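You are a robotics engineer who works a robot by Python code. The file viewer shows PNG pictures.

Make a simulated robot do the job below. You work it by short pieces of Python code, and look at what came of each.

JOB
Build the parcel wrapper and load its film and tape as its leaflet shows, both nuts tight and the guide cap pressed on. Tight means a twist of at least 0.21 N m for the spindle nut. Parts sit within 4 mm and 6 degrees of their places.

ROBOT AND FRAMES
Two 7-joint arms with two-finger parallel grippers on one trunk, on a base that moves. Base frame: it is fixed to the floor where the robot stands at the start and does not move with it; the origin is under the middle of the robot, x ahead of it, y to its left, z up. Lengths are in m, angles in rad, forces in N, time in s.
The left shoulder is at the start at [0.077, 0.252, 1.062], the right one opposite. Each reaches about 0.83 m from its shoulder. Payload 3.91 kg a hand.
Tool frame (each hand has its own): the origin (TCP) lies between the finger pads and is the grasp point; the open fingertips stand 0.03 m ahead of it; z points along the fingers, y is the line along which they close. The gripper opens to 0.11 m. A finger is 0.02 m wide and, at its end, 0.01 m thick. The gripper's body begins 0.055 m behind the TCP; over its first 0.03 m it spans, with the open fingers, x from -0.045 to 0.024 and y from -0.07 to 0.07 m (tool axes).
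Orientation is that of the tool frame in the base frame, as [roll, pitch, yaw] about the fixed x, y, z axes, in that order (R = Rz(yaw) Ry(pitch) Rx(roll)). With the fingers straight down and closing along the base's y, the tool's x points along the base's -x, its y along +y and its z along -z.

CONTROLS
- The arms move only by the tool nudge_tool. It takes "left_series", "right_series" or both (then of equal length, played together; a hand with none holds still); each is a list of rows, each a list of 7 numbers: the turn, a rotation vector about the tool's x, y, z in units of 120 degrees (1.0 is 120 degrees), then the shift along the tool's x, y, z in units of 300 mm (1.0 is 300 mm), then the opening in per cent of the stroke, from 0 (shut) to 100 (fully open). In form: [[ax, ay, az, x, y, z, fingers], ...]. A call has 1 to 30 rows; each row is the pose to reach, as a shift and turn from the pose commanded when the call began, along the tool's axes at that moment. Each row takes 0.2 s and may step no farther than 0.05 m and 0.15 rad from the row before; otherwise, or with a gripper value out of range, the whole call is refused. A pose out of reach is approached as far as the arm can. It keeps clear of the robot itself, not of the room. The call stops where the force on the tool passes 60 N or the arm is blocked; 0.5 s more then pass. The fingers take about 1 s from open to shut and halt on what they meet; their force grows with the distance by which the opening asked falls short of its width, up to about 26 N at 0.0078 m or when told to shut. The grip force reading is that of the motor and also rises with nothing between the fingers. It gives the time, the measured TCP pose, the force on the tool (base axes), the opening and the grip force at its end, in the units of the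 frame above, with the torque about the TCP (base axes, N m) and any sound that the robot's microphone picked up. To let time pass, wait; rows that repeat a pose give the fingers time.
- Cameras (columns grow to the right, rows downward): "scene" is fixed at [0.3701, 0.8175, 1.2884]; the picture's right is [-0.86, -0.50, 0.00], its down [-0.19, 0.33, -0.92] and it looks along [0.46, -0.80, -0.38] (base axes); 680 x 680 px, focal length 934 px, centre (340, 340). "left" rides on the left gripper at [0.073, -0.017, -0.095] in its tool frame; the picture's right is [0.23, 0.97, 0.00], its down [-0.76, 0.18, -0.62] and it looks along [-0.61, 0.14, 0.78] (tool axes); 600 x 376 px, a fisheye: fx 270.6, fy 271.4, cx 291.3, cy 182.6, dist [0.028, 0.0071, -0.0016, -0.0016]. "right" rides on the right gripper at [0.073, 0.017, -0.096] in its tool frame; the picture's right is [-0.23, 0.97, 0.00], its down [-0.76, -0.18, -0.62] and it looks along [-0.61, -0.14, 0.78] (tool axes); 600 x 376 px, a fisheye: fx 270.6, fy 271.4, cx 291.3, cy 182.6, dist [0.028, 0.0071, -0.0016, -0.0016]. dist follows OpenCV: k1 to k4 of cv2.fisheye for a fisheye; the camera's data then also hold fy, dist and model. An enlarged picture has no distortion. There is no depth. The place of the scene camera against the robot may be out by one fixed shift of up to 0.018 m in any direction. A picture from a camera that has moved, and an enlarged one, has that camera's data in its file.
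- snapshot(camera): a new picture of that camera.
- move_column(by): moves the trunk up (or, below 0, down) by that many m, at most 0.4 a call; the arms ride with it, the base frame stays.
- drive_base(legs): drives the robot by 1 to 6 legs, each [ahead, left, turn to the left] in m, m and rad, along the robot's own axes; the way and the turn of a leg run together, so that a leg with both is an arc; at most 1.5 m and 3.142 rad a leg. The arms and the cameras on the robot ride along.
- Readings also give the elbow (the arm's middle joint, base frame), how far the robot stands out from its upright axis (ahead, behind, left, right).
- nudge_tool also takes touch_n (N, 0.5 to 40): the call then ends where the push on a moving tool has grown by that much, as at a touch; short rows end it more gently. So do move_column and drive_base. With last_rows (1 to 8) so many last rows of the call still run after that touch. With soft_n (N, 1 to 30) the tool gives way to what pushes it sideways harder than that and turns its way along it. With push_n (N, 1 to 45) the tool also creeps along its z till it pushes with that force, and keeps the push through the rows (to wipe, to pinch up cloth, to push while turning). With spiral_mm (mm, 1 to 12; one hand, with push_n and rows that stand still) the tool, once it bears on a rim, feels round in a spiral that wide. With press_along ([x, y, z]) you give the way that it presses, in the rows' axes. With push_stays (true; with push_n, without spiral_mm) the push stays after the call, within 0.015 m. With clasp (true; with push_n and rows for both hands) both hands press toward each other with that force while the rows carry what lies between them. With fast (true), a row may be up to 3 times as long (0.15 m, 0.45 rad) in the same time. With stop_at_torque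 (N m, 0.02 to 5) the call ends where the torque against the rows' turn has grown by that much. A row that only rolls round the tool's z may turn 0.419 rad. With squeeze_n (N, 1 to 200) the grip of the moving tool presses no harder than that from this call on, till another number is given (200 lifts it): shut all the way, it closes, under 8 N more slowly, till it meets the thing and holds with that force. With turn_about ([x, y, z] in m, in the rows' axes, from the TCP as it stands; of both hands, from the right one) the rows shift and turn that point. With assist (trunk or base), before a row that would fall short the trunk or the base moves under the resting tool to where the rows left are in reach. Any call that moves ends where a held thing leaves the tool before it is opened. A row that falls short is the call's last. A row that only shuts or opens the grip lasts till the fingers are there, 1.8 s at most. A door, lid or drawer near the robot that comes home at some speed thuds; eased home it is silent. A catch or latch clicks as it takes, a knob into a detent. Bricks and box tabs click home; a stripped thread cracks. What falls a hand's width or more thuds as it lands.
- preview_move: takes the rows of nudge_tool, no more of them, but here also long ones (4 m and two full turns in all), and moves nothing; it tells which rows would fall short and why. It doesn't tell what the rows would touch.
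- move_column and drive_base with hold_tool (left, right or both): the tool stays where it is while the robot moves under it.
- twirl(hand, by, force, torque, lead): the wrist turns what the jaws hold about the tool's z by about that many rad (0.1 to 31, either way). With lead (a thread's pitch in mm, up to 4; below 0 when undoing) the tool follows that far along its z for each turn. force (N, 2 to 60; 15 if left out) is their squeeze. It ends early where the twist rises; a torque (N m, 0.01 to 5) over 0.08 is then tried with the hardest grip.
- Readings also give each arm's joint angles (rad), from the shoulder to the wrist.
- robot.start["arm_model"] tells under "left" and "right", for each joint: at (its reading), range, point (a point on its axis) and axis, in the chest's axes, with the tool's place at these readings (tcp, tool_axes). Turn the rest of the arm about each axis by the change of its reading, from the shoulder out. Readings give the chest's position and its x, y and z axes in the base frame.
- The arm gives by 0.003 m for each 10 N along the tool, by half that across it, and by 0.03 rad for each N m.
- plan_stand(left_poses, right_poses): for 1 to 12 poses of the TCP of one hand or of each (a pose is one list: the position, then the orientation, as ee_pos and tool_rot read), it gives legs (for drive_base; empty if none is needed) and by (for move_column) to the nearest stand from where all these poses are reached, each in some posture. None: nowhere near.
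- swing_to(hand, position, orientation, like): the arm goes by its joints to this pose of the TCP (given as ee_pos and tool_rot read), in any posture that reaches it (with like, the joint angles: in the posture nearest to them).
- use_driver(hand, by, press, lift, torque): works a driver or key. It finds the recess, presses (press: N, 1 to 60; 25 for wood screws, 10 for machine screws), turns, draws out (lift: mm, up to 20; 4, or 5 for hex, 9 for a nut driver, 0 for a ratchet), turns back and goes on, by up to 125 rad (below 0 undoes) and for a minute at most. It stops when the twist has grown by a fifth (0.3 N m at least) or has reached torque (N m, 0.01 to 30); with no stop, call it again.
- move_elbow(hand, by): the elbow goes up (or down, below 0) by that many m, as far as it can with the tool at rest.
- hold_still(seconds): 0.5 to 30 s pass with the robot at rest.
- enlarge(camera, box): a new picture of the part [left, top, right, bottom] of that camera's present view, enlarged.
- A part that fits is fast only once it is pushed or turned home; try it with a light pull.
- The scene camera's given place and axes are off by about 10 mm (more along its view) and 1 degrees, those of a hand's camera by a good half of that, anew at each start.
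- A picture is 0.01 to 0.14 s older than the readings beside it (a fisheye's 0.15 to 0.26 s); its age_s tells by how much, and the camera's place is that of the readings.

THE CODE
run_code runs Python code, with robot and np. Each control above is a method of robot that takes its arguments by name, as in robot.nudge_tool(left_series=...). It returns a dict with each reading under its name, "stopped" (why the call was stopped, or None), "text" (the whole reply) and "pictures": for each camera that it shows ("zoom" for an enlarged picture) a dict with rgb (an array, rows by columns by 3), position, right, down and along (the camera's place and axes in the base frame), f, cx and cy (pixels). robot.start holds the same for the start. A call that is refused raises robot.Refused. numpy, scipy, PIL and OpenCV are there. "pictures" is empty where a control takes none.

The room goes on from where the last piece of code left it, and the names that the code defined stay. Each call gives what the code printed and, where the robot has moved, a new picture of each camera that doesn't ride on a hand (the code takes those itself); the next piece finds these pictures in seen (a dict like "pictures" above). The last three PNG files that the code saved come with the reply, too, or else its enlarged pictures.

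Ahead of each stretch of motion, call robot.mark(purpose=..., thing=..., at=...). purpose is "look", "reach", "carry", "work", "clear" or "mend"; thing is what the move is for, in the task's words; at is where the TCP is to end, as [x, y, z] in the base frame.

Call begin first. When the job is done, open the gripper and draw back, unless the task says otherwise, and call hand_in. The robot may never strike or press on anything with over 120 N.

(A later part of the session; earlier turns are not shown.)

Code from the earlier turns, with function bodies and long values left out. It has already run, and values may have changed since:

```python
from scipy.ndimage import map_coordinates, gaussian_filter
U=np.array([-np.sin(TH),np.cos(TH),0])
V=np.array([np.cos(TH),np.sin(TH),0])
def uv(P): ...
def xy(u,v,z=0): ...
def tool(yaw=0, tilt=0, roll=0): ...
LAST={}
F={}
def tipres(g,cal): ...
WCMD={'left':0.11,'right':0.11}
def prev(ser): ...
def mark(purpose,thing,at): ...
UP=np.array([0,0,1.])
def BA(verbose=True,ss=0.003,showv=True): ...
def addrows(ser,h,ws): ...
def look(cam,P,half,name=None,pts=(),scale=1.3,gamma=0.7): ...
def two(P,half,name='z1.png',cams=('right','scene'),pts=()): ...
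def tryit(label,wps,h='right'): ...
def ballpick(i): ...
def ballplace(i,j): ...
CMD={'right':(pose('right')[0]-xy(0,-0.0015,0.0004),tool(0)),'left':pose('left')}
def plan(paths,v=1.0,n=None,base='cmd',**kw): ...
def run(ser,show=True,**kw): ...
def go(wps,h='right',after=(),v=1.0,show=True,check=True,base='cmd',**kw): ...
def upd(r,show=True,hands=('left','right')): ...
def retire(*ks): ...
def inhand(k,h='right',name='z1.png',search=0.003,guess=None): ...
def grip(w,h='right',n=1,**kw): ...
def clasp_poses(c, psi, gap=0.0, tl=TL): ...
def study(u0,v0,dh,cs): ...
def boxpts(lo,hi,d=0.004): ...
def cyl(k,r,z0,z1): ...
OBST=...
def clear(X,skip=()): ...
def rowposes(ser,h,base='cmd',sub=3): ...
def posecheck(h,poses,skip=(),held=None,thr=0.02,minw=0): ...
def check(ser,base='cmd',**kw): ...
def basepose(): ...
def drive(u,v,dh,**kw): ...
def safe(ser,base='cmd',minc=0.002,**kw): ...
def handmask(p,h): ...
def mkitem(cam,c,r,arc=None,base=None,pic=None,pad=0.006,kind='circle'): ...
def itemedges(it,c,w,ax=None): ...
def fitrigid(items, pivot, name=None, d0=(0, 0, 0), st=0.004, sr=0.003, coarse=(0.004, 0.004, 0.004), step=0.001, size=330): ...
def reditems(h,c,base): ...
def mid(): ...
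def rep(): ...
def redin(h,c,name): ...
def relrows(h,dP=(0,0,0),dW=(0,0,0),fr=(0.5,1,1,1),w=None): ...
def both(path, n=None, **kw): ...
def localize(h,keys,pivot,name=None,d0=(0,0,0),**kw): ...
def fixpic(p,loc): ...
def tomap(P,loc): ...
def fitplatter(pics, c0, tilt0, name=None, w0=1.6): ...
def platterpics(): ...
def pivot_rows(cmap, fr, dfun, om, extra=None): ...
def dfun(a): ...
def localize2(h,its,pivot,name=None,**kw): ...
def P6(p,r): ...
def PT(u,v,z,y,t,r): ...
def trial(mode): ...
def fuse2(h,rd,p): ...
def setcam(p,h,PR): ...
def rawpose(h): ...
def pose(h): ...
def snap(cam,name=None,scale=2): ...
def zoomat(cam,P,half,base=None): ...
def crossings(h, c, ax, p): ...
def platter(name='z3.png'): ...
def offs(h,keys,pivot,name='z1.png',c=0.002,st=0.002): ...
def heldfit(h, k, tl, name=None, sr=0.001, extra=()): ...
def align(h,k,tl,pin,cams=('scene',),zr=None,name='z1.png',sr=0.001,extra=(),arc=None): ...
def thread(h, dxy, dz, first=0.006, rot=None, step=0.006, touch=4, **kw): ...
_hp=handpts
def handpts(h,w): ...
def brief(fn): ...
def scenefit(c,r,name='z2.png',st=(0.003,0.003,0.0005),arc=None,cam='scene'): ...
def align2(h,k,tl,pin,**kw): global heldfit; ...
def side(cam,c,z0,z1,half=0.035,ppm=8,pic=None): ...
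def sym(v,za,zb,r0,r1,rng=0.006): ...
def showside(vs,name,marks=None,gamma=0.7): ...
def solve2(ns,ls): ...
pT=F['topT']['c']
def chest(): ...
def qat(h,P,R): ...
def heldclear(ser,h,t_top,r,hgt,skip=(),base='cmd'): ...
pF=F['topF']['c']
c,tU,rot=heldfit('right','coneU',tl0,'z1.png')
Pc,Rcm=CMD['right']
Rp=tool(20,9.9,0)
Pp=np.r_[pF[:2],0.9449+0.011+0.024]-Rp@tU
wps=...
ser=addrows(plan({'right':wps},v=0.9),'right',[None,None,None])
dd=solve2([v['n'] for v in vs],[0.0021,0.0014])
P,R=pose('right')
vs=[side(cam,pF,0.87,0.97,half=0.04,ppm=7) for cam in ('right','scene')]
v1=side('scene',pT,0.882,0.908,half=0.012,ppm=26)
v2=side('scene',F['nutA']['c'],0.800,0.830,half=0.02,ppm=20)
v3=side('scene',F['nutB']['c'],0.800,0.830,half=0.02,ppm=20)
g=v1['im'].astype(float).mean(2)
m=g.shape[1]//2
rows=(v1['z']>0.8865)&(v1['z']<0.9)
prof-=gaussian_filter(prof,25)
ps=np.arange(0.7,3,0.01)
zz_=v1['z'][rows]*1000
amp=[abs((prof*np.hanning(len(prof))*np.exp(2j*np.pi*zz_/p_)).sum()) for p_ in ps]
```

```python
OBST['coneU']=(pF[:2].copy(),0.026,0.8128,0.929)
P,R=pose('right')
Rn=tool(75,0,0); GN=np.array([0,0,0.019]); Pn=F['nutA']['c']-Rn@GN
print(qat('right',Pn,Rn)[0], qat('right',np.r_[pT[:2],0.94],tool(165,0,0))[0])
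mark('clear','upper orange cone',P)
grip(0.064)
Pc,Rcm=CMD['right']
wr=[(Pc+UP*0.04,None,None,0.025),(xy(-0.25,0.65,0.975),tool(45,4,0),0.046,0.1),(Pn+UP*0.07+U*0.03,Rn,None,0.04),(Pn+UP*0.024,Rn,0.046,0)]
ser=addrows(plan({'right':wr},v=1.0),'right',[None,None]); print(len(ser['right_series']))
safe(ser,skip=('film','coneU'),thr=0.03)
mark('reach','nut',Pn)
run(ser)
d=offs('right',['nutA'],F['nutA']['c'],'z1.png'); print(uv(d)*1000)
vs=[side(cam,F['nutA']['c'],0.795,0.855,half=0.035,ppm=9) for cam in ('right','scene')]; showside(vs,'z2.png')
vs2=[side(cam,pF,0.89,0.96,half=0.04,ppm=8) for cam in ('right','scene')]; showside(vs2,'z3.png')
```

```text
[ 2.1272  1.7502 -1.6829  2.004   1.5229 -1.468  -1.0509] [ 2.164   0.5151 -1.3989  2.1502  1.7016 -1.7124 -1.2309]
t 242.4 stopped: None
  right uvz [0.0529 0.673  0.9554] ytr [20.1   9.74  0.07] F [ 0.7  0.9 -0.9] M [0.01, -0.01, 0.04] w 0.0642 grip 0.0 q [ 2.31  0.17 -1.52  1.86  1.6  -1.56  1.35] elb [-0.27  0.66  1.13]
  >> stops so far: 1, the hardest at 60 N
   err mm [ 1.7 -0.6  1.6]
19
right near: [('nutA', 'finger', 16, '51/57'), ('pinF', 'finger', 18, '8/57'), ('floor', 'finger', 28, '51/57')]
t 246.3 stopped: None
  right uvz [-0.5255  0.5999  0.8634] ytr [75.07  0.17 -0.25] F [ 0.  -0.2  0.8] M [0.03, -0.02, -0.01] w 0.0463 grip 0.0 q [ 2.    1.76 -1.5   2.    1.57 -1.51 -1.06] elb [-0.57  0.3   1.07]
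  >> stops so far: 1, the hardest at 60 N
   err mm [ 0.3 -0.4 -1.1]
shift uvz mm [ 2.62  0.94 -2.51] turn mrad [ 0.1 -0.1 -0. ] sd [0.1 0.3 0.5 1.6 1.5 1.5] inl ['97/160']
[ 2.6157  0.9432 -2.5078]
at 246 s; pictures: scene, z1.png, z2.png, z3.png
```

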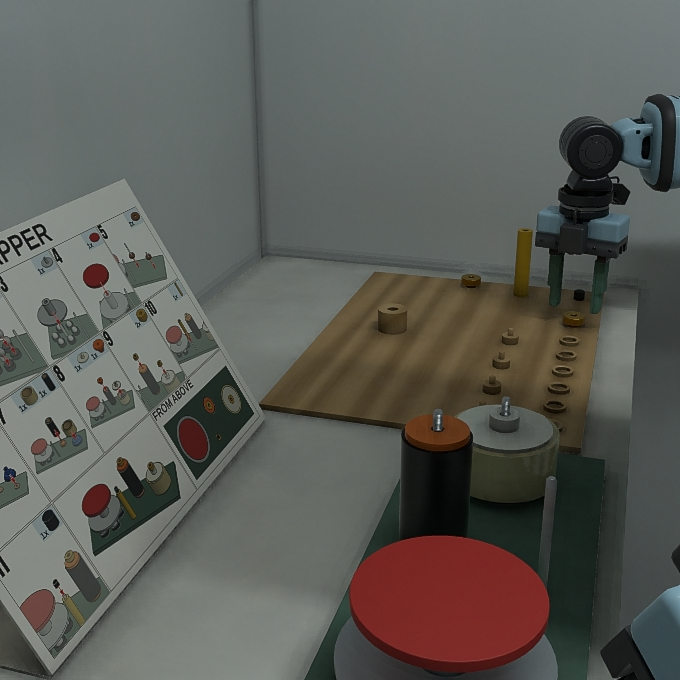

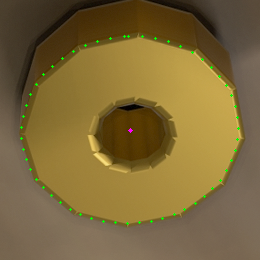

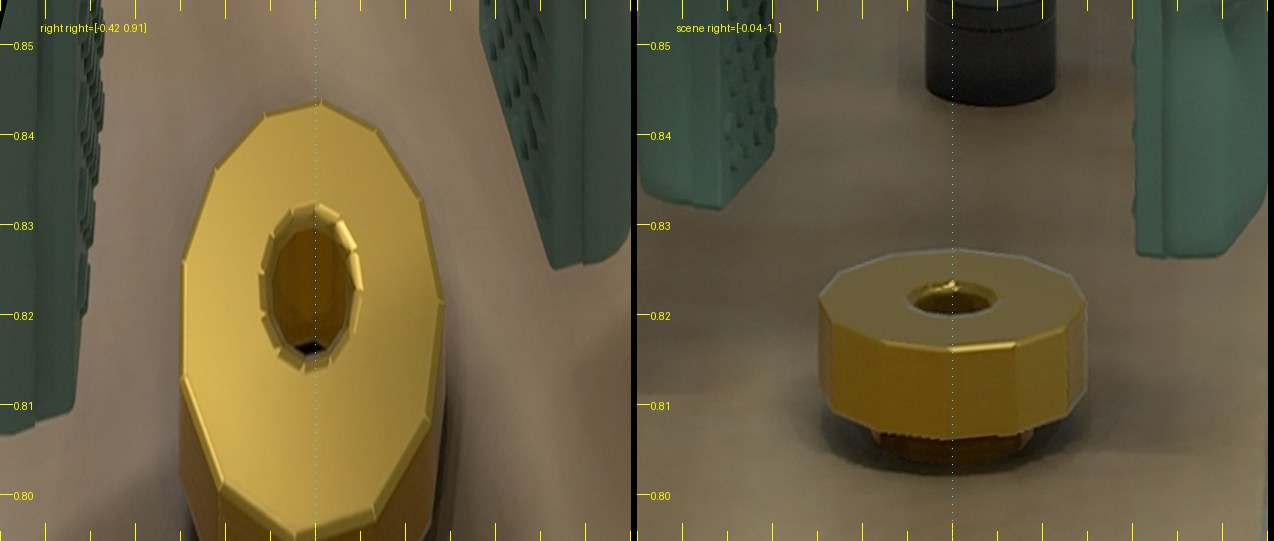

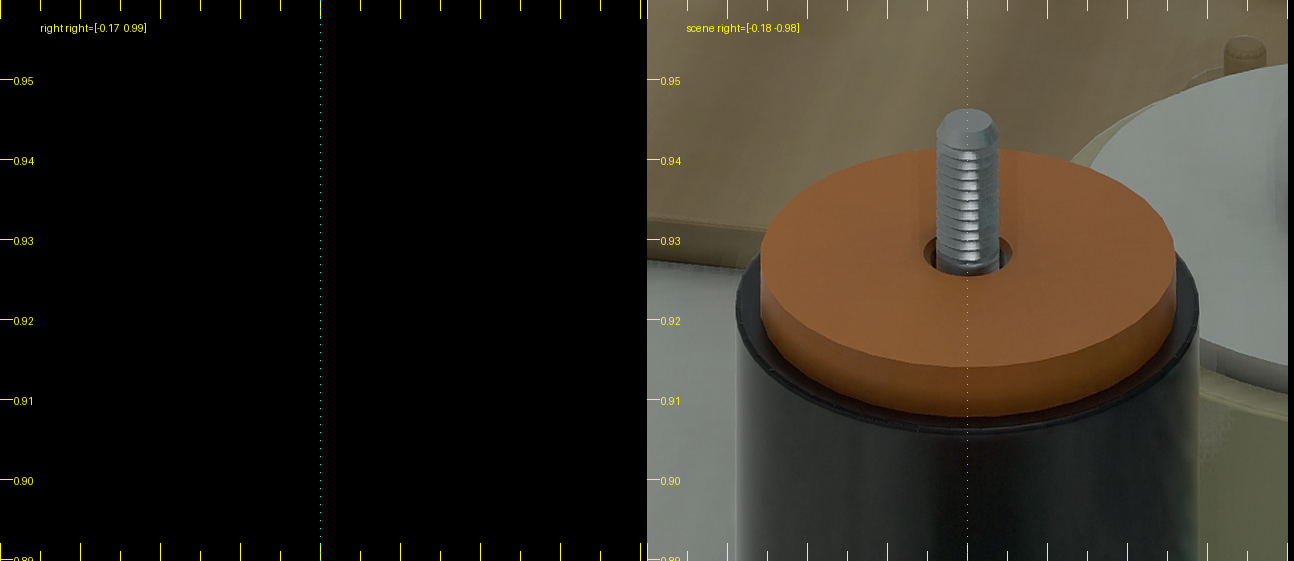

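```python
d=0.0011*U+0.0001*V
r=go([(Pn+d,Rn,0.044,0)],v=0.5,base='meas',touch_n=4)
assert r['stopped'] is None
grip(0.0235)
P,R=pose('right')
tl0=R.T@(F['nutA']['c']+d-P); print(tl0*1000)
vs=[side(cam,P,0.795,0.855,half=0.035,ppm=9) for cam in ('right','scene')]; showside(vs,'z2.png')
```

```text
t 247.8 stopped: None
  right uvz [-0.5252  0.6008  0.8405] ytr [75.05 -0.31  0.11] F [-0.4  0.   0.6] M [-0.03, 0.02, 0.01] w 0.0443 grip 0.0 q [ 1.96  1.75 -1.54  2.    1.54 -1.44 -1.05] elb [-0.57  0.3   1.07]
  >> stops so far: 1, the hardest at 60 N
   err mm [-0.1 -0.1 -1.1]
t 248.7 stopped: None
  right uvz [-0.5252  0.6008  0.8405] ytr [75.06 -0.31  0.11] F [-0.9 -0.6  0.1] M [0.0, 0.0, -0.03] w 0.0281 grip 15.0 q [ 1.96  1.75 -1.54  2.    1.54 -1.44 -1.05] elb [-0.58  0.3   1.07]
  >> stops so far: 1, the hardest at 60 N
   err mm [-0.1 -0.1 -1. ]
[-0.4494  0.548  19.0646]
at 249 s; pictures: scene, z2.png
```

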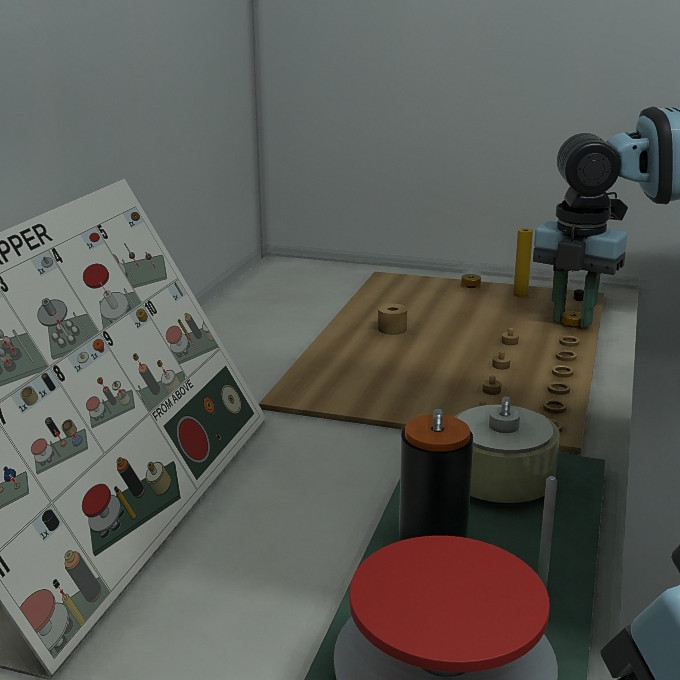

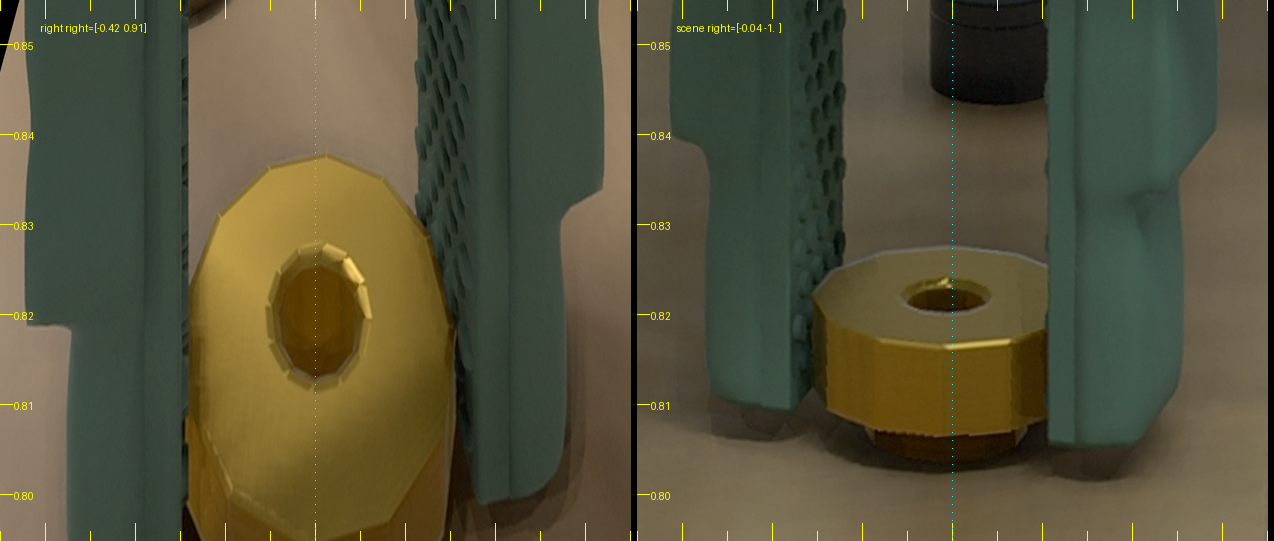

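```python
tN=np.array([0.0003,0.0,0.0192])
Pc,Rcm=CMD['right']
Rp=tool(170,0,0)
Pp=np.r_[pT[:2],0.903+0.009+0.015]-Rp@tN
wps=[(Pc+UP*0.05,None,None,0.03),(xy(-0.3,0.65,0.95),tool(125,0,0),None,0.1),(Pp+UP*0.008-U*0.04,tool(165,0,0),None,0.03),(Pp,Rp,None,0)]
ser=addrows(plan({'right':wps},v=1.0),'right',[None,None,None]); print(len(ser['right_series']))
safe(ser,skip=('nutA',),thr=0.03)
heldclear(ser,'right',tN,0.015,0.015,skip=('nutA',))
mark('carry','nut',Pp-UP*0.011)
run(ser)
del OBST['nutA']
P,R=pose('right'); print(uv(P+R@tN), LAST["right joints allow a turn about the tool's z of"])
vs=[side(cam,pT,0.87,0.95,half=0.03,ppm=11) for cam in ('right','scene')]; showside(vs,'z2.png')
```

```text
19
right near: [('floor', 'finger', 5, '0/57'), ('pinT', 'finger', 15, '46/57'), ('whiteH', 'finger', 29, '48/57')]
held near: [('pinT', 10, (48, -19, 10)), ('whiteH', 25, (48, -29, 25)), ('whiteD', 38, (48, -60, 38))]
t 252.5 stopped: None
  right uvz [-0.0743  0.6352  0.9467] ytr [169.84   0.16   0.19] F [ 0.7 -0.  -1.6] M [0.0, -0.05, -0.02] w 0.0281 grip 15.1 q [ 2.2   0.52 -1.41  2.15  1.73 -1.7  -1.32] elb [-0.38  0.63  1.09]
  >> stops so far: 1, the hardest at 60 N
   err mm [ 0.2 -1.4  0.5]
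[-0.0742  0.6355  0.9275] [4.363, -1.571]
at 253 s; pictures: scene, z2.png
```

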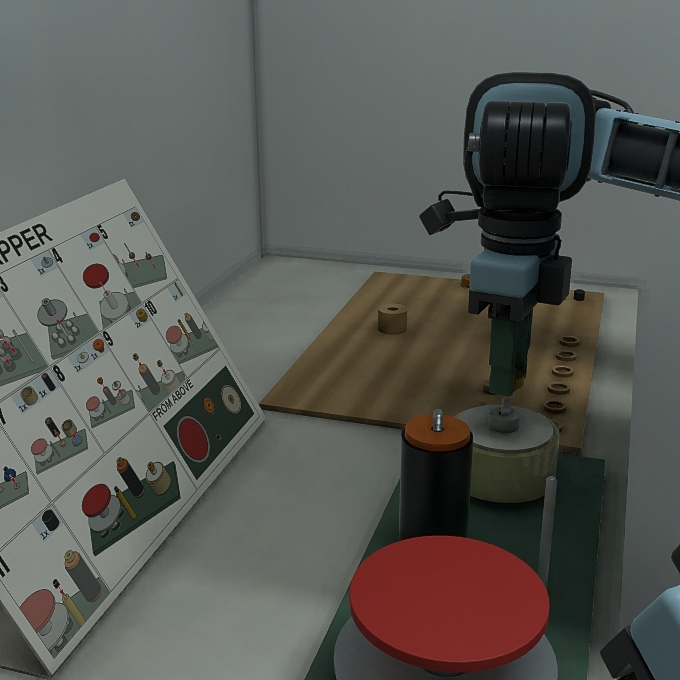

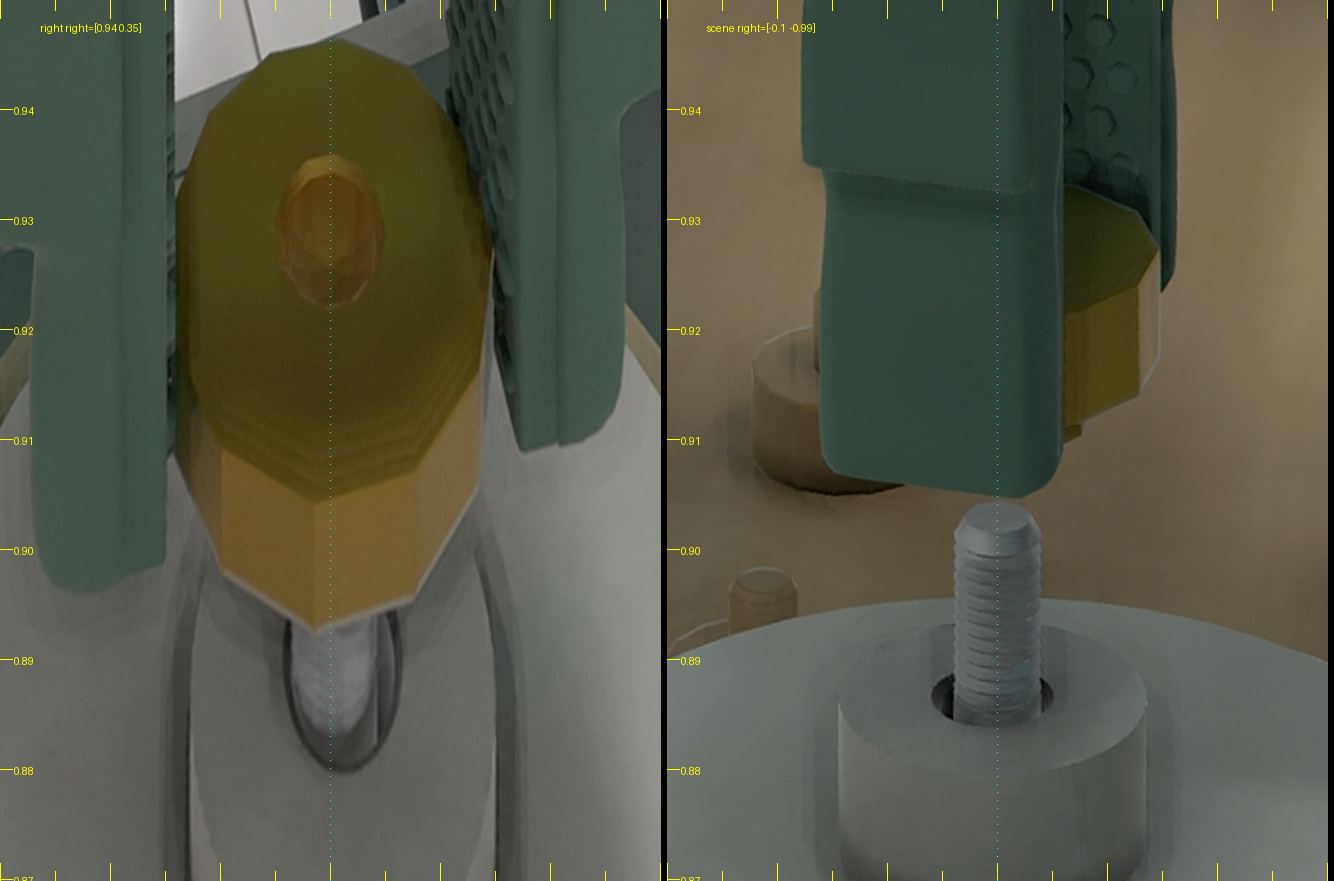

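```python
r=thread('right',0.0005*U-0.0002*V,-0.018,first=0.005,step=0.002,touch=4)
P,R=pose('right'); print(uv(P+R@tN))
vs=[side(cam,pT,0.87,0.95,half=0.03,ppm=11) for cam in ('right','scene')]; showside(vs,'z2.png')
```

```text
t 255.2 stopped: None
  right uvz [-0.0751  0.6355  0.9286] ytr [169.83   0.24   0.26] F [-0.2 -0.4 -0.6] M [0.0, 0.04, 0.0] w 0.0281 grip 15.1 q [ 2.16  0.52 -1.43  2.16  1.68 -1.68 -1.32] elb [-0.38  0.63  1.08]
  >> stops so far: 1, the hardest at 60 N
   err mm [-1.1 -1.   0.4]
[-0.075   0.6357  0.9094]
at 255 s; pictures: scene, z2.png
```

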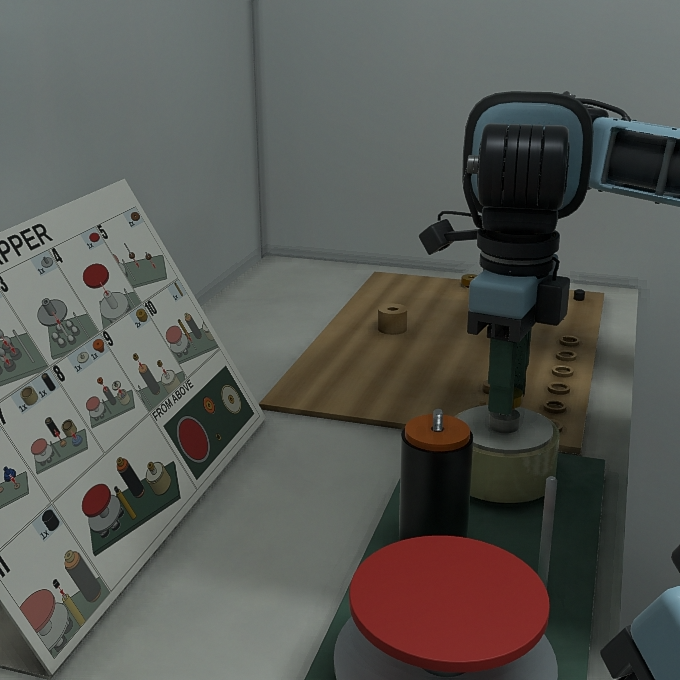

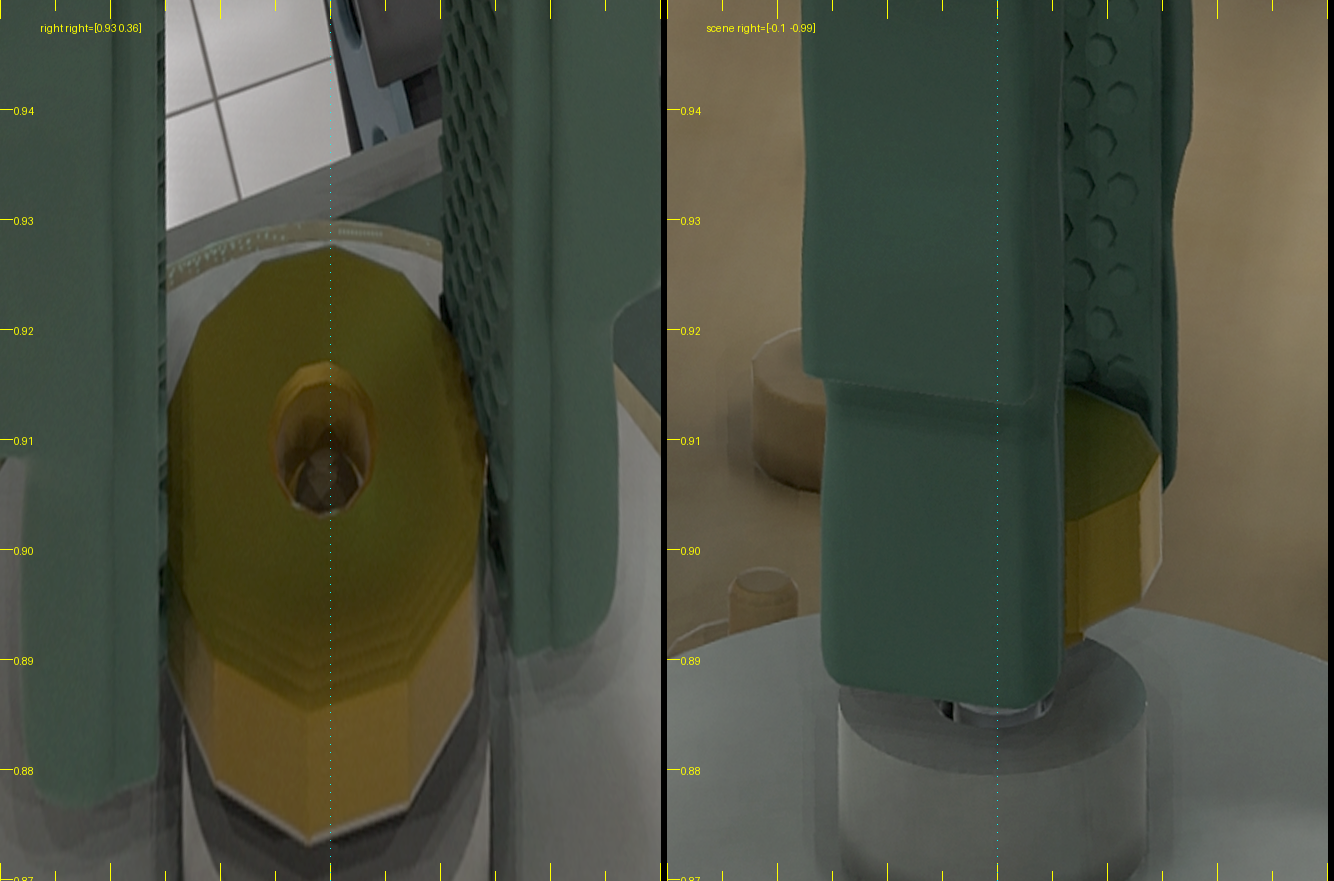

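```python
r=thread('right',np.zeros(3),-0.009,first=0.0015,step=0.001,touch=4)
P,R=pose('right'); print(uv(P+R@tN))
vs=[side(cam,pT,0.87,0.95,half=0.03,ppm=11) for cam in ('right','scene')]; showside(vs,'z2.png')
```

```text
t 257.1 stopped: stopped in row 7 (right hand): the force on the tool changed by as much as was asked; the commanded pose now lies on the row's line, as far along as the tool got
  right uvz [-0.0734  0.6357  0.9266] ytr [169.77   0.15   0.13] F [-0.7  1.   0. ] M [-0.03, 0.0, -0.04] w 0.028 grip 14.2 q [ 2.16  0.52 -1.44  2.16  1.68 -1.68 -1.31] elb [-0.38  0.63  1.08]
  >> stops so far: 1, the hardest at 60 N | stopped in row 7 (right hand): the force on the tool changed by as much as was asked; the commanded pose now lies on the row's line, as far along as the tool got
[-0.0734  0.636   0.9074]
at 257 s; pictures: scene, z2.png
```

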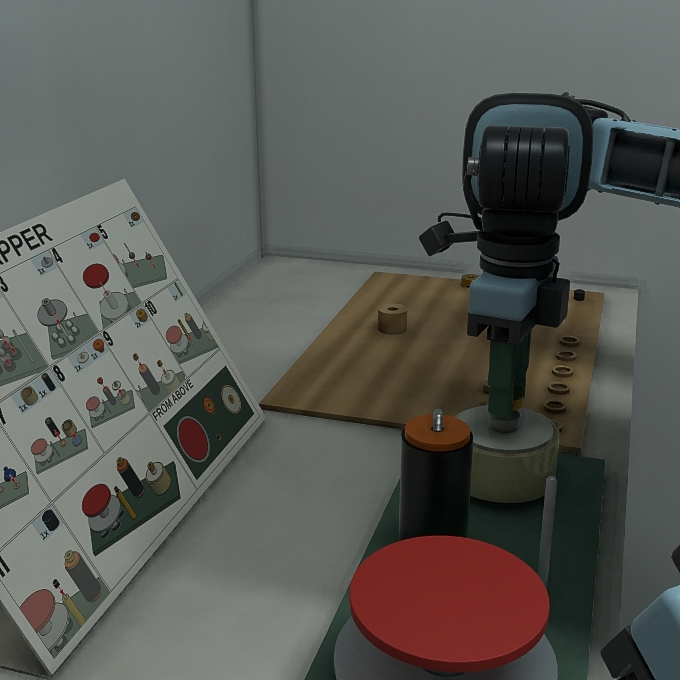

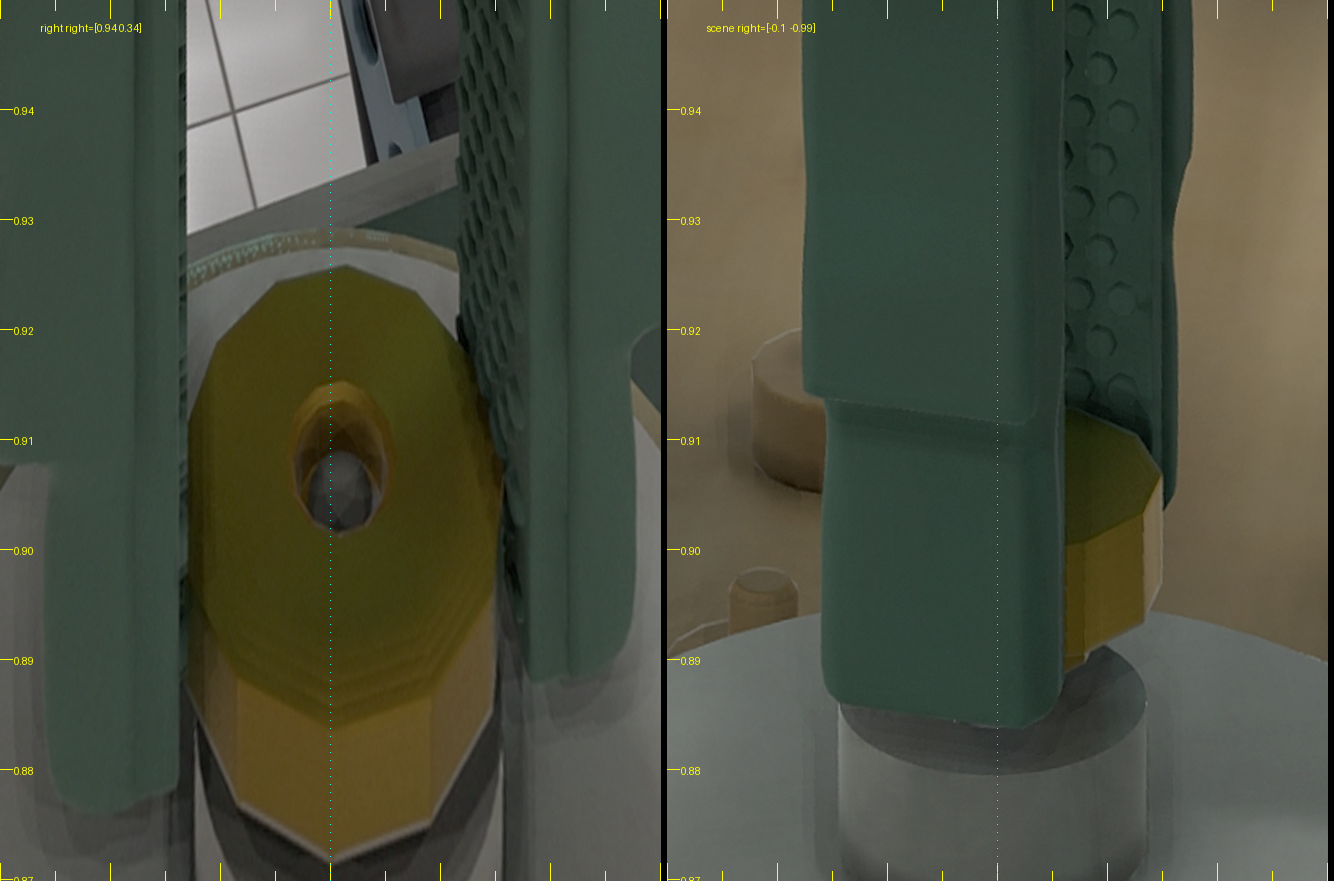

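```python
P,R=pose('right')
mark('work','nut',P-UP*0.005)
r=robot.twirl(hand='right',by=31,force=15,torque=0.28,lead=1.25)
upd(r); CMD['right']=pose('right'); WCMD['right']=r['right_width']
print(r['text'])
vs=[side(cam,pT,0.87,0.95,half=0.03,ppm=11) for cam in ('right','scene')]; showside(vs,'z2.png')
```

```text
t 324.0 stopped: None
  left uvz [0.4196 0.5094 1.0199] ytr [-49.74  30.14   0.26] F [ 0.2  0.1 -0.1] M [-0.01, -0.03, 0.0] w 0.0736 grip 0.0 q [ 2.26  2.13 -1.17  2.41  2.18 -1.49 -0.49] elb [0.56 0.17 1.06]
  right uvz [-0.0746  0.636   0.9226] ytr [-60.66   0.06  -0.69] F [ 1.4 -0.3  0.1] M [0.02, 0.02, 0.0] w 0.0432 grip 0.0 q [ 1.81  0.43 -1.09  2.17  1.5  -2.01  2.71] elb [-0.35  0.63  0.98]
  >> stops so far: 1, the hardest at 60 N | fingers rolled: 22.864 | strokes: 8
time_s: 324.0
left_ee_pos: [0.406, 0.5209, 1.0201]
left_tool_rot: [-3.136, 0.526, 2.494]
left_ft_force: [0.1, 0.2, -0.1]
left_mean force: [-0.19, -0.06, -0.04]
left_moment: [-0.01, -0.03, 0.0]
left_width: 0.0736
left_finger_force: 0.0
left_joint angles: [2.255, 2.126, -1.169, 2.412, 2.182, -1.494, -0.489]
left_elbow: [0.0462, 0.5827, 1.0598]
right_ee_pos: [0.6365, 0.0656, 0.9224]
right_tool_rot: [3.128, 0.002, 2.302]
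right_ft_force: [-0.6, 1.3, 0.1]
right_mean force: [0.03, 0.01, 0.09]
right_moment: [0.02, 0.02, 0.0]
right_width: 0.0432
right_finger_force: 0.0
right_joint angles: [1.812, 0.426, -1.087, 2.171, 1.503, -2.012, 2.714]
right_elbow: [0.6921, -0.2084, 0.9839]
trunk travel left (down, up): [-0.33, 0.185]
robot x, y, heading: [0.2449, 0.0646, 0.221]
stands out: [0.452, 0.311, 0.618, 0.437]
chest position: [0.2992, 0.0779, 1.0776]
chest axes: [[0.8274, 0.1867, -0.5297], [-0.2202, 0.9755, 0.0], [0.5167, 0.1166, 0.8482]]
stops so far: 1, the hardest at 60 N
fingers rolled: 22.864
strokes: 8
at 324 s; pictures: scene, z2.png
```

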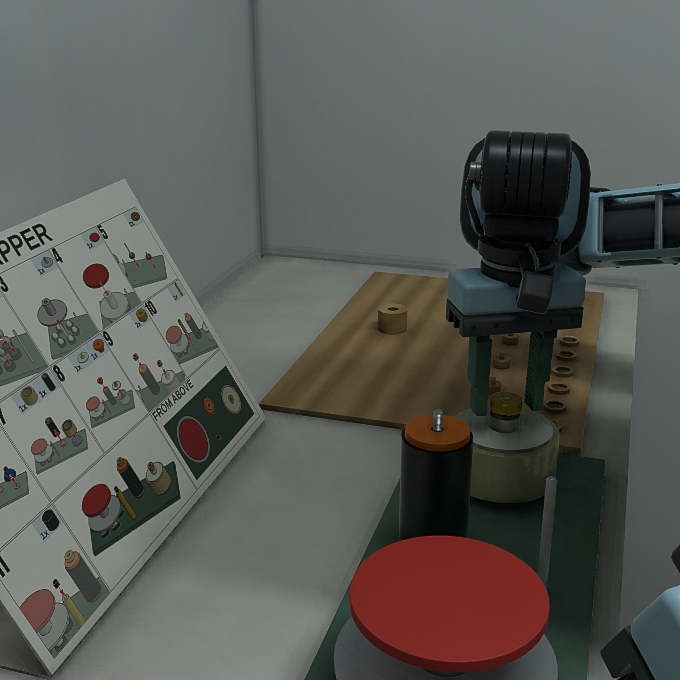

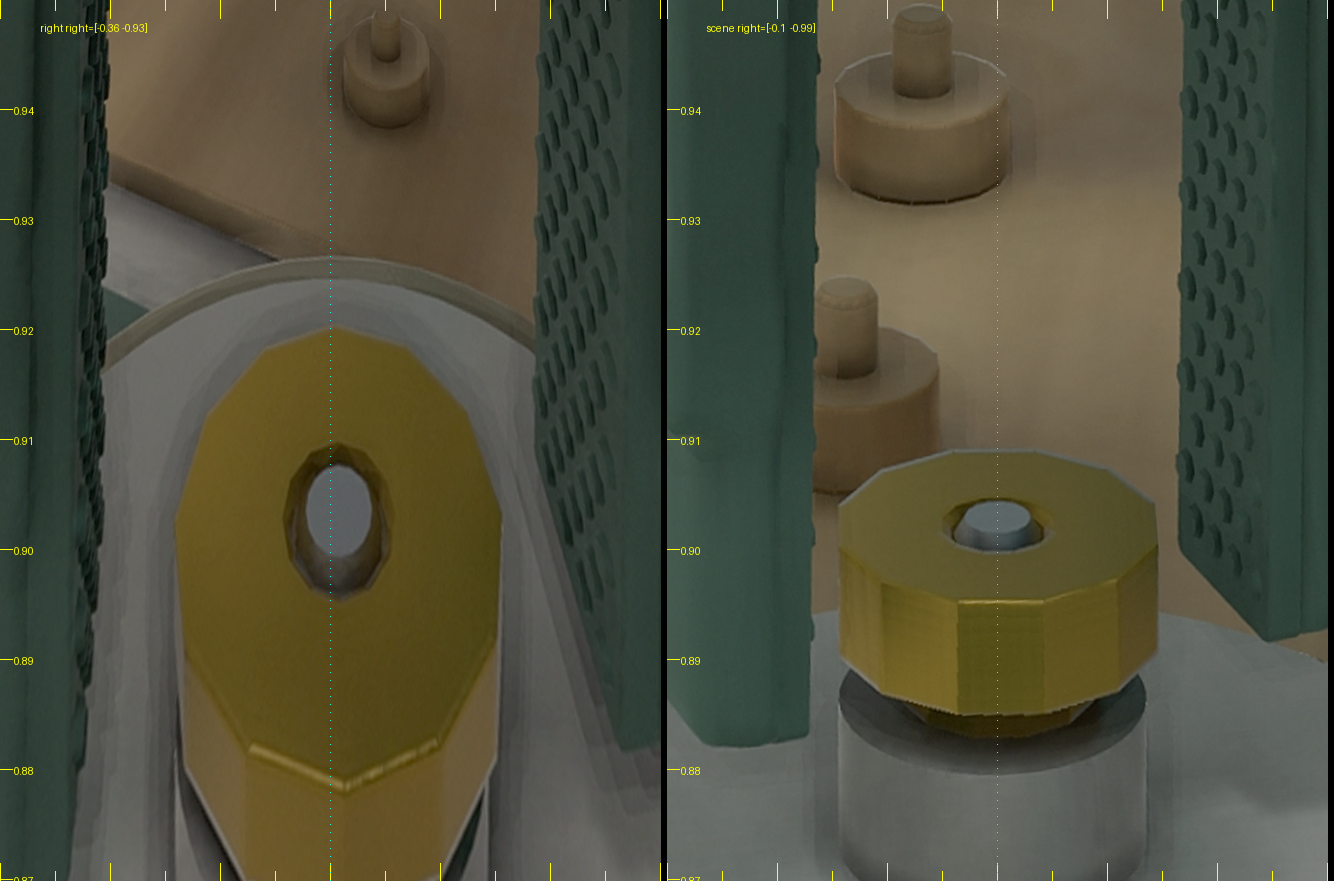

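```python
print([k for k in r.keys()])
r=robot.twirl(hand='right',by=12,force=15,torque=0.28,lead=1.25)
upd(r); CMD['right']=pose('right'); WCMD['right']=r['right_width']
print('\n'.join(l for l in r['text'].split('\n') if not l.startswith('left')))
vs=[side(cam,pT,0.87,0.95,half=0.03,ppm=11) for cam in ('right','scene')]; showside(vs,'z2.png')
```

```text
['stopped', 'text', 'time_s', 'left_ee_pos', 'left_tool_rot', 'left_ft_force', 'left_mean force', 'left_moment', 'left_width', 'left_finger_force', 'left_joint angles', 'left_elbow', 'right_ee_pos', 'right_tool_rot', 'right_ft_force', 'right_mean force', 'right_moment', 'right_width', 'right_finger_force', 'right_joint angles', 'right_elbow', 'trunk travel left (down, up)', 'robot x, y, heading', 'stands out', 'chest position', 'chest axes', 'stops so far', 'fingers rolled', 'strokes', 'pictures']
t 346.6 stopped: the twist at the wrist rose to the torque asked for
  left uvz [0.4196 0.5094 1.0199] ytr [-49.74  30.14   0.26] F [ 0.6 -0.2 -0.2] M [-0.02, -0.01, -0.01] w 0.0736 grip 0.0 q [ 2.26  2.13 -1.17  2.41  2.18 -1.49 -0.49] elb [0.56 0.17 1.06]
  right uvz [-0.074   0.6362  0.9224] ytr [-5.5   0.29  0.03] F [ 0.2 -0.5 -0.6] M [0.0, 0.0, 0.03] w 0.0426 grip 0.1 q [ 1.8   0.42 -1.08  2.17  1.5  -2.02  1.75] elb [-0.35  0.63  0.98]
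  >> stops so far: 1, the hardest at 60 N | fingers rolled: 2.478 | strokes: 3 | stopped: the twist at the wrist rose to the torque asked for
time_s: 346.6
right_ee_pos: [0.6364, 0.0673, 0.9221]
right_tool_rot: [-3.141, 0.004, -3.017]
right_ft_force: [-0.5, 0.1, -0.6]
right_mean force: [-0.02, 0.16, 0.11]
right_moment: [0.0, 0.0, 0.03]
right_width: 0.0426
right_finger_force: 0.1
right_joint angles: [1.805, 0.422, -1.084, 2.166, 1.503, -2.021, 1.752]
right_elbow: [0.6933, -0.2069, 0.9805]
trunk travel left (down, up): [-0.33, 0.185]
robot x, y, heading: [0.2449, 0.0646, 0.221]
stands out: [0.452, 0.311, 0.618, 0.435]
chest position: [0.2992, 0.0779, 1.0776]
chest axes: [[0.8274, 0.1867, -0.5297], [-0.2202, 0.9755, 0.0], [0.5167, 0.1166, 0.8482]]
stops so far: 1, the hardest at 60 N
fingers rolled: 2.478
strokes: 3
stopped: the twist at the wrist rose to the torque asked for
at 347 s; pictures: scene, z2.png
```

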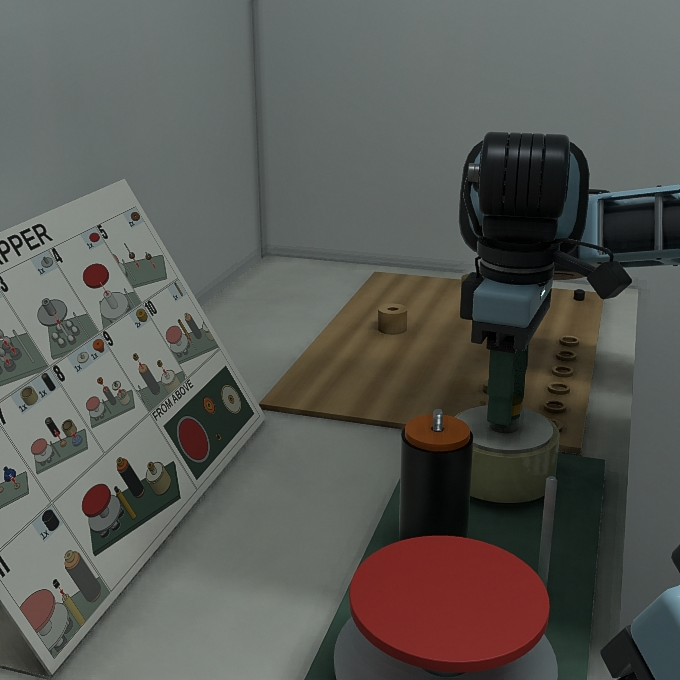

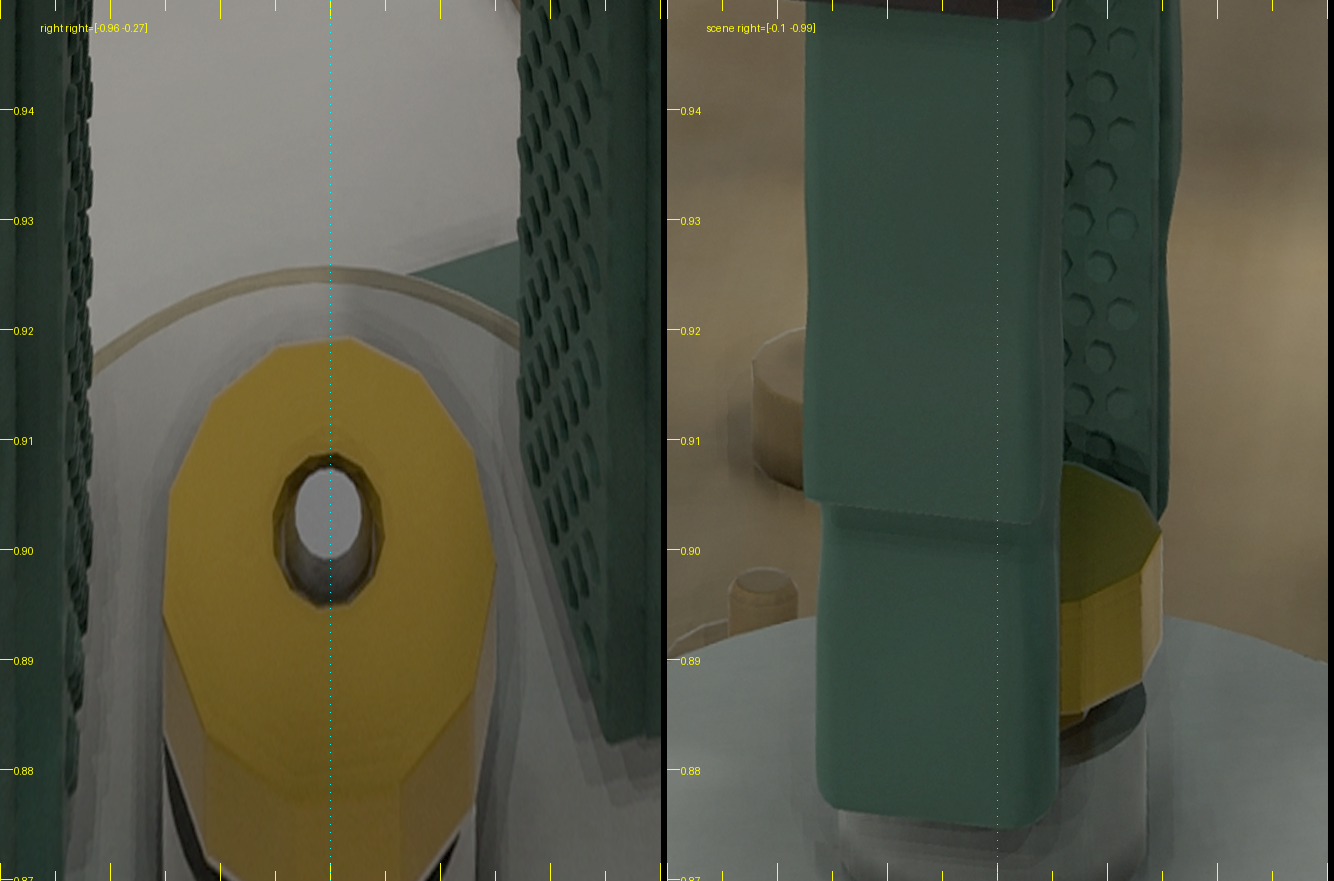

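```python
OBST['nutT']=(pT[:2].copy(),0.015,0.8128,0.903)
print(brief(clear)[:900]); print(brief(_hp)[:1800]); print(brief(handpts)[:900])
for y_ in (-105,-90,-75,-60,-45,-15,15):
  for t_ in (0,15):
    Rn=tool(y_,t_,0); Pn=F['nutB']['c']-UP*0.005-Rn@np.array([0,0,0.024])
    print(y_,t_,end=' '); posecheck('right',[(Pn,Rn,0.042)],skip=('nutB',),thr=0.04)
```

```text
BUILD_MAP S:out OBST LATTRitems|self CALL GET_ITER FOR_ITERto L3 UNPACK_SEQUENCE S:k UNPACK_SEQUENCE S:_S:c, r S:_S:z0, z1 L_Lk, skip CONTAINS_OP POP_JUMP_IF_FALSEto L2 JUMP_BACKWARDto L1 np LATTRhypot|self X None None BUILD_SLICE 0 BUILD_TUPLE SUBSCR c 0 SUBSCR OP- X None None BUILD_SLICE 1 BUILD_TUPLE SUBSCR c 1 SUBSCR OP- CALL r OP- S:dr np LATTRmaximum|self L_Lz0, X None None BUILD_SLICE 2 BUILD_TUPLE SUBSCR OP- X None None BUILD_SLICE 2 BUILD_TUPLE SUBSCR z1 OP- CALL S:dz np LATTRwhere|self dr 0 COMPARE_OP> dz 0 COMPARE_OP> OP& np LATTRhypot|self L_Ldr, dz CALL np LATTRmaximum|self L_Ldr, dz CALL CALL LATTRmin|self CALL L_Lout, k S:SUBSCR JUMP_BACKWARDto L1 END_FOR X U OP@ S:_Lu, X V OP@ S:v u WALL OP- LATTRmin|self CALL out 'wall' S:SUBSCR np LATTRwhere|self v 0.515 COMPARE_OP> X None None BUILD_SLICE 2 BUILD_TUPLE SUBSCR np LATTRwhere|self u -0.15 COMPARE_OP> ZP ZB CALL OP- 1 CALL
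h round w 3 CALL BUILD_TUPLE S:key key _hc CONTAINS_OP POP_JUMP_IF_FALSEto L1 _hc key SUBSCR RETURN_VALUE h 'right' COMPARE_OPbool(==) POP_JUMP_IF_FALSEto L2 1 JUMP_FORWARDto L3 -1 S:s BUILD_MAP S:D np LATTRr_ boxpts -0.01 w 2 OP/ 0.008 BUILD_LIST 0.01 w 2 OP/ 0.0105 OP+ 0.03 BUILD_LIST 0.003 CALL boxpts -0.0105 w 2 OP/ -0.052 BUILD_LIST 0.0105 w 2 OP/ 0.016 OP+ 0.008 BUILD_LIST CALL boxpts -0.012 w 2 OP/ -0.06 BUILD_LIST 0.012 w 2 OP/ 0.02 OP+ -0.05 BUILD_LIST CALL BUILD_TUPLE SUBSCR S:f np LATTRr_ L_Lf, f BUILD_LIST (1, -1, 1) LIST_EXTEND OP* BUILD_TUPLE SUBSCR D 'finger' S:SUBSCR np LATTRr_ boxpts BUILD_LIST (-0.024, -0.07, -0.097) LIST_EXTEND BUILD_LIST (0.024, 0.07, -0.055) LIST_EXTEND CALL boxpts BUILD_LIST (-0.049, -0.03, -0.1) LIST_EXTEND BUILD_LIST (-0.02, 0.03, -0.055) LIST_EXTEND CALL BUILD_TUPLE SUBSCR D 'body' S:SUBSCR np LATTRlinspace|self 0 6.28 40 CALL S:a np LATTRarray|self a GET_ITER L_AND_CLEARt L_AND_CLEARz SWAP BUILD_LIST SWAP GET_ITER FOR_ITERto L7 S:t np LATTRarange|self -0.15 -0.096 0.006 CALL GET_ITER GET_ITER FOR_ITERto L6 S:z 0.038 np LATTRcos|self t CALL OP* 0.038 np LATTRsin|self t CALL OP* z BUILD_LIST LIST_APPEND JUMP_BACKWARDto L5 END_FOR JUMP_BACKWARDto L4 END_FOR SWAP S:z S:t CALL D 'flange' S:SUBSCR np LATTRrandom LATTRRandomState|self 0 CALL LATTRrandn|self 900 3 CALL S:_Lr_, r_ np LATTRlinalg LATTRnorm|self r_ 1 ('axis',) CALL_KW None None BUILD_SLICE None BUILD_TUPLE SUBSCR OP/ 0.058 OP* BUILD_LIST (0, 0, -0.19) LIST_EXTEND OP+ D 'wrist' S:SUBSCR np LATTRarray|self -0.23 s OP* 0.97 0 BUILD_LIST -0.76 -0.18 s OP* -0.62 BUILD_LIST -0.61 -0.14 s OP* 0.78 BUILD_LIST BUILD_LIST CALL LATTRT S:Rc h 'right' COMPARE_OPbool(==) POP_JUMP_IF_FALSEto L8 np LATTRarray|self BUILD_LIST (0.082, 0.015, -0.094) LIST_EXTEND CALL JUMP_FORWARDto L9 np LA
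h round w 3 CALL 'v2' BUILD_TUPLE S:key key _hc CONTAINS_OP POP_JUMP_IF_FALSEto L1 dict _hp L_Lh, w CALL CALL S:D np LATTRr_ D 'body' SUBSCR boxpts BUILD_LIST (-0.023, -0.068, -0.055) LIST_EXTEND BUILD_LIST (0.023, 0.068, -0.04) LIST_EXTEND CALL BUILD_TUPLE SUBSCR D 'body' S:SUBSCR D _hc key S:SUBSCR _hc key SUBSCR RETURN_VALUE
-105 0 right near: [('yel', 'body', -1, '0/0'), ('floor', 'finger', 4, '0/0'), ('wall', 'wrist', 16, '0/0'), ('wall', 'body', 19, '0/0'), ('yel', 'finger', 28, '0/0'), ('wall', 'flange', 36, '0/0')]
-105 15 right near: [('yel', 'body', -1, '0/0'), ('floor', 'finger', 1, '0/0'), ('yel', 'finger', 29, '0/0')]
-90 0 right near: [('yel', 'body', -3, '0/0'), ('floor', 'finger', 4, '0/0'), ('wall', 'wrist', 16, '0/0'), ('wall', 'body', 25, '0/0'), ('yel', 'finger', 26, '0/0'), ('wall', 'flange', 36, '0/0')]
-90 15 right near: [('yel', 'body', -3, '0/0'), ('floor', 'finger', 1, '0/0'), ('yel', 'finger', 26, '0/0')]
-75 0 right near: [('yel', 'body', 2, '0/0'), ('floor', 'finger', 4, '0/0'), ('wall', 'wrist', 16, '0/0'), ('wall', 'body', 19, '0/0'), ('yel', 'finger', 28, '0/0'), ('wall', 'flange', 36, '0/0')]
-75 15 right near: [('yel', 'body', -10, '0/0'), ('floor', 'finger', 1, '0/0'), ('yel', 'finger', 19, '0/0'), ('yel', 'flange', 38, '0/0')]
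-60 0 right near: [('floor', 'finger', 4, '0/0'), ('wall', 'wrist', 16, '0/0'), ('wall', 'body', 16, '0/0'), ('yel', 'body', 19, '0/0'), ('yel', 'finger', 34, '0/0'), ('wall', 'flange', 36, '0/0')]
-60 15 right near: [('yel', 'body', -5, '0/0'), ('floor', 'finger', 1, '0/0'), ('yel', 'finger', 16, '0/0'), ('yel', 'flange', 31, '0/0'), ('wall', 'body', 35, '0/0')]
-45 0 right near: [('floor', 'finger', 4, '0/0'), ('wall', 'body', 7, '0/0'), ('wall', 'wrist', 16, '0/0'), ('yel', 'body', 32, '0/0'), ('wall', 'flange', 36, '0/0'), ('wall', 'finger', 36, '0/0')]
-45 15 right near: [('floor', 'finger', 1, '0/0'), ('yel', 'body', 7, '0/0'), ('wall', 'body', 22, '0/0'), ('yel', 'finger', 23, '0/0'), ('yel', 'flange', 26, '0/0'), ('yel', 'cam', 38, '0/0')]
-15 0 right near: [('wall', 'body', 0, '0/0'), ('floor', 'finger', 4, '0/0'), ('yel', 'cam', 15, '0/0'), ('wall', 'wrist', 16, '0/0'), ('wall', 'finger', 31, '0/0'), ('wall', 'flange', 36, '0/0')]
-15 15 right near: [('floor', 'finger', 1, '0/0'), ('wall', 'body', 5, '0/0'), ('yel', 'cam', 13, '0/0'), ('yel', 'body', 19, '0/0'), ('yel', 'flange', 22, '0/0'), ('wall', 'wrist', 30, '0/0'), ('wall', 'finger', 36, '0/0'), ('yel', 'finger', 39, '0/0')]
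15 0 right near: [('wall', 'body', 0, '0/0'), ('floor', 'finger', 4, '0/0'), ('yel', 'cam', 15, '0/0'), ('wall', 'wrist', 16, '0/0'), ('wall', 'finger', 31, '0/0'), ('wall', 'flange', 36, '0/0'), ('yel', 'body', 36, '0/0')]
15 15 right near: [('wall', 'body', -8, '0/0'), ('floor', 'finger', 1, '0/0'), ('wall', 'wrist', 1, '0/0'), ('yel', 'body', 11, '0/0'), ('yel', 'cam', 18, '0/0'), ('wall', 'flange', 24, '0/0'), ('yel', 'flange', 25, '0/0'), ('wall', 'finger', 26, '0/0'), ('yel', 'finger', 27, '0/0')]
at 347 s; pictures: none, as the robot has not moved
```

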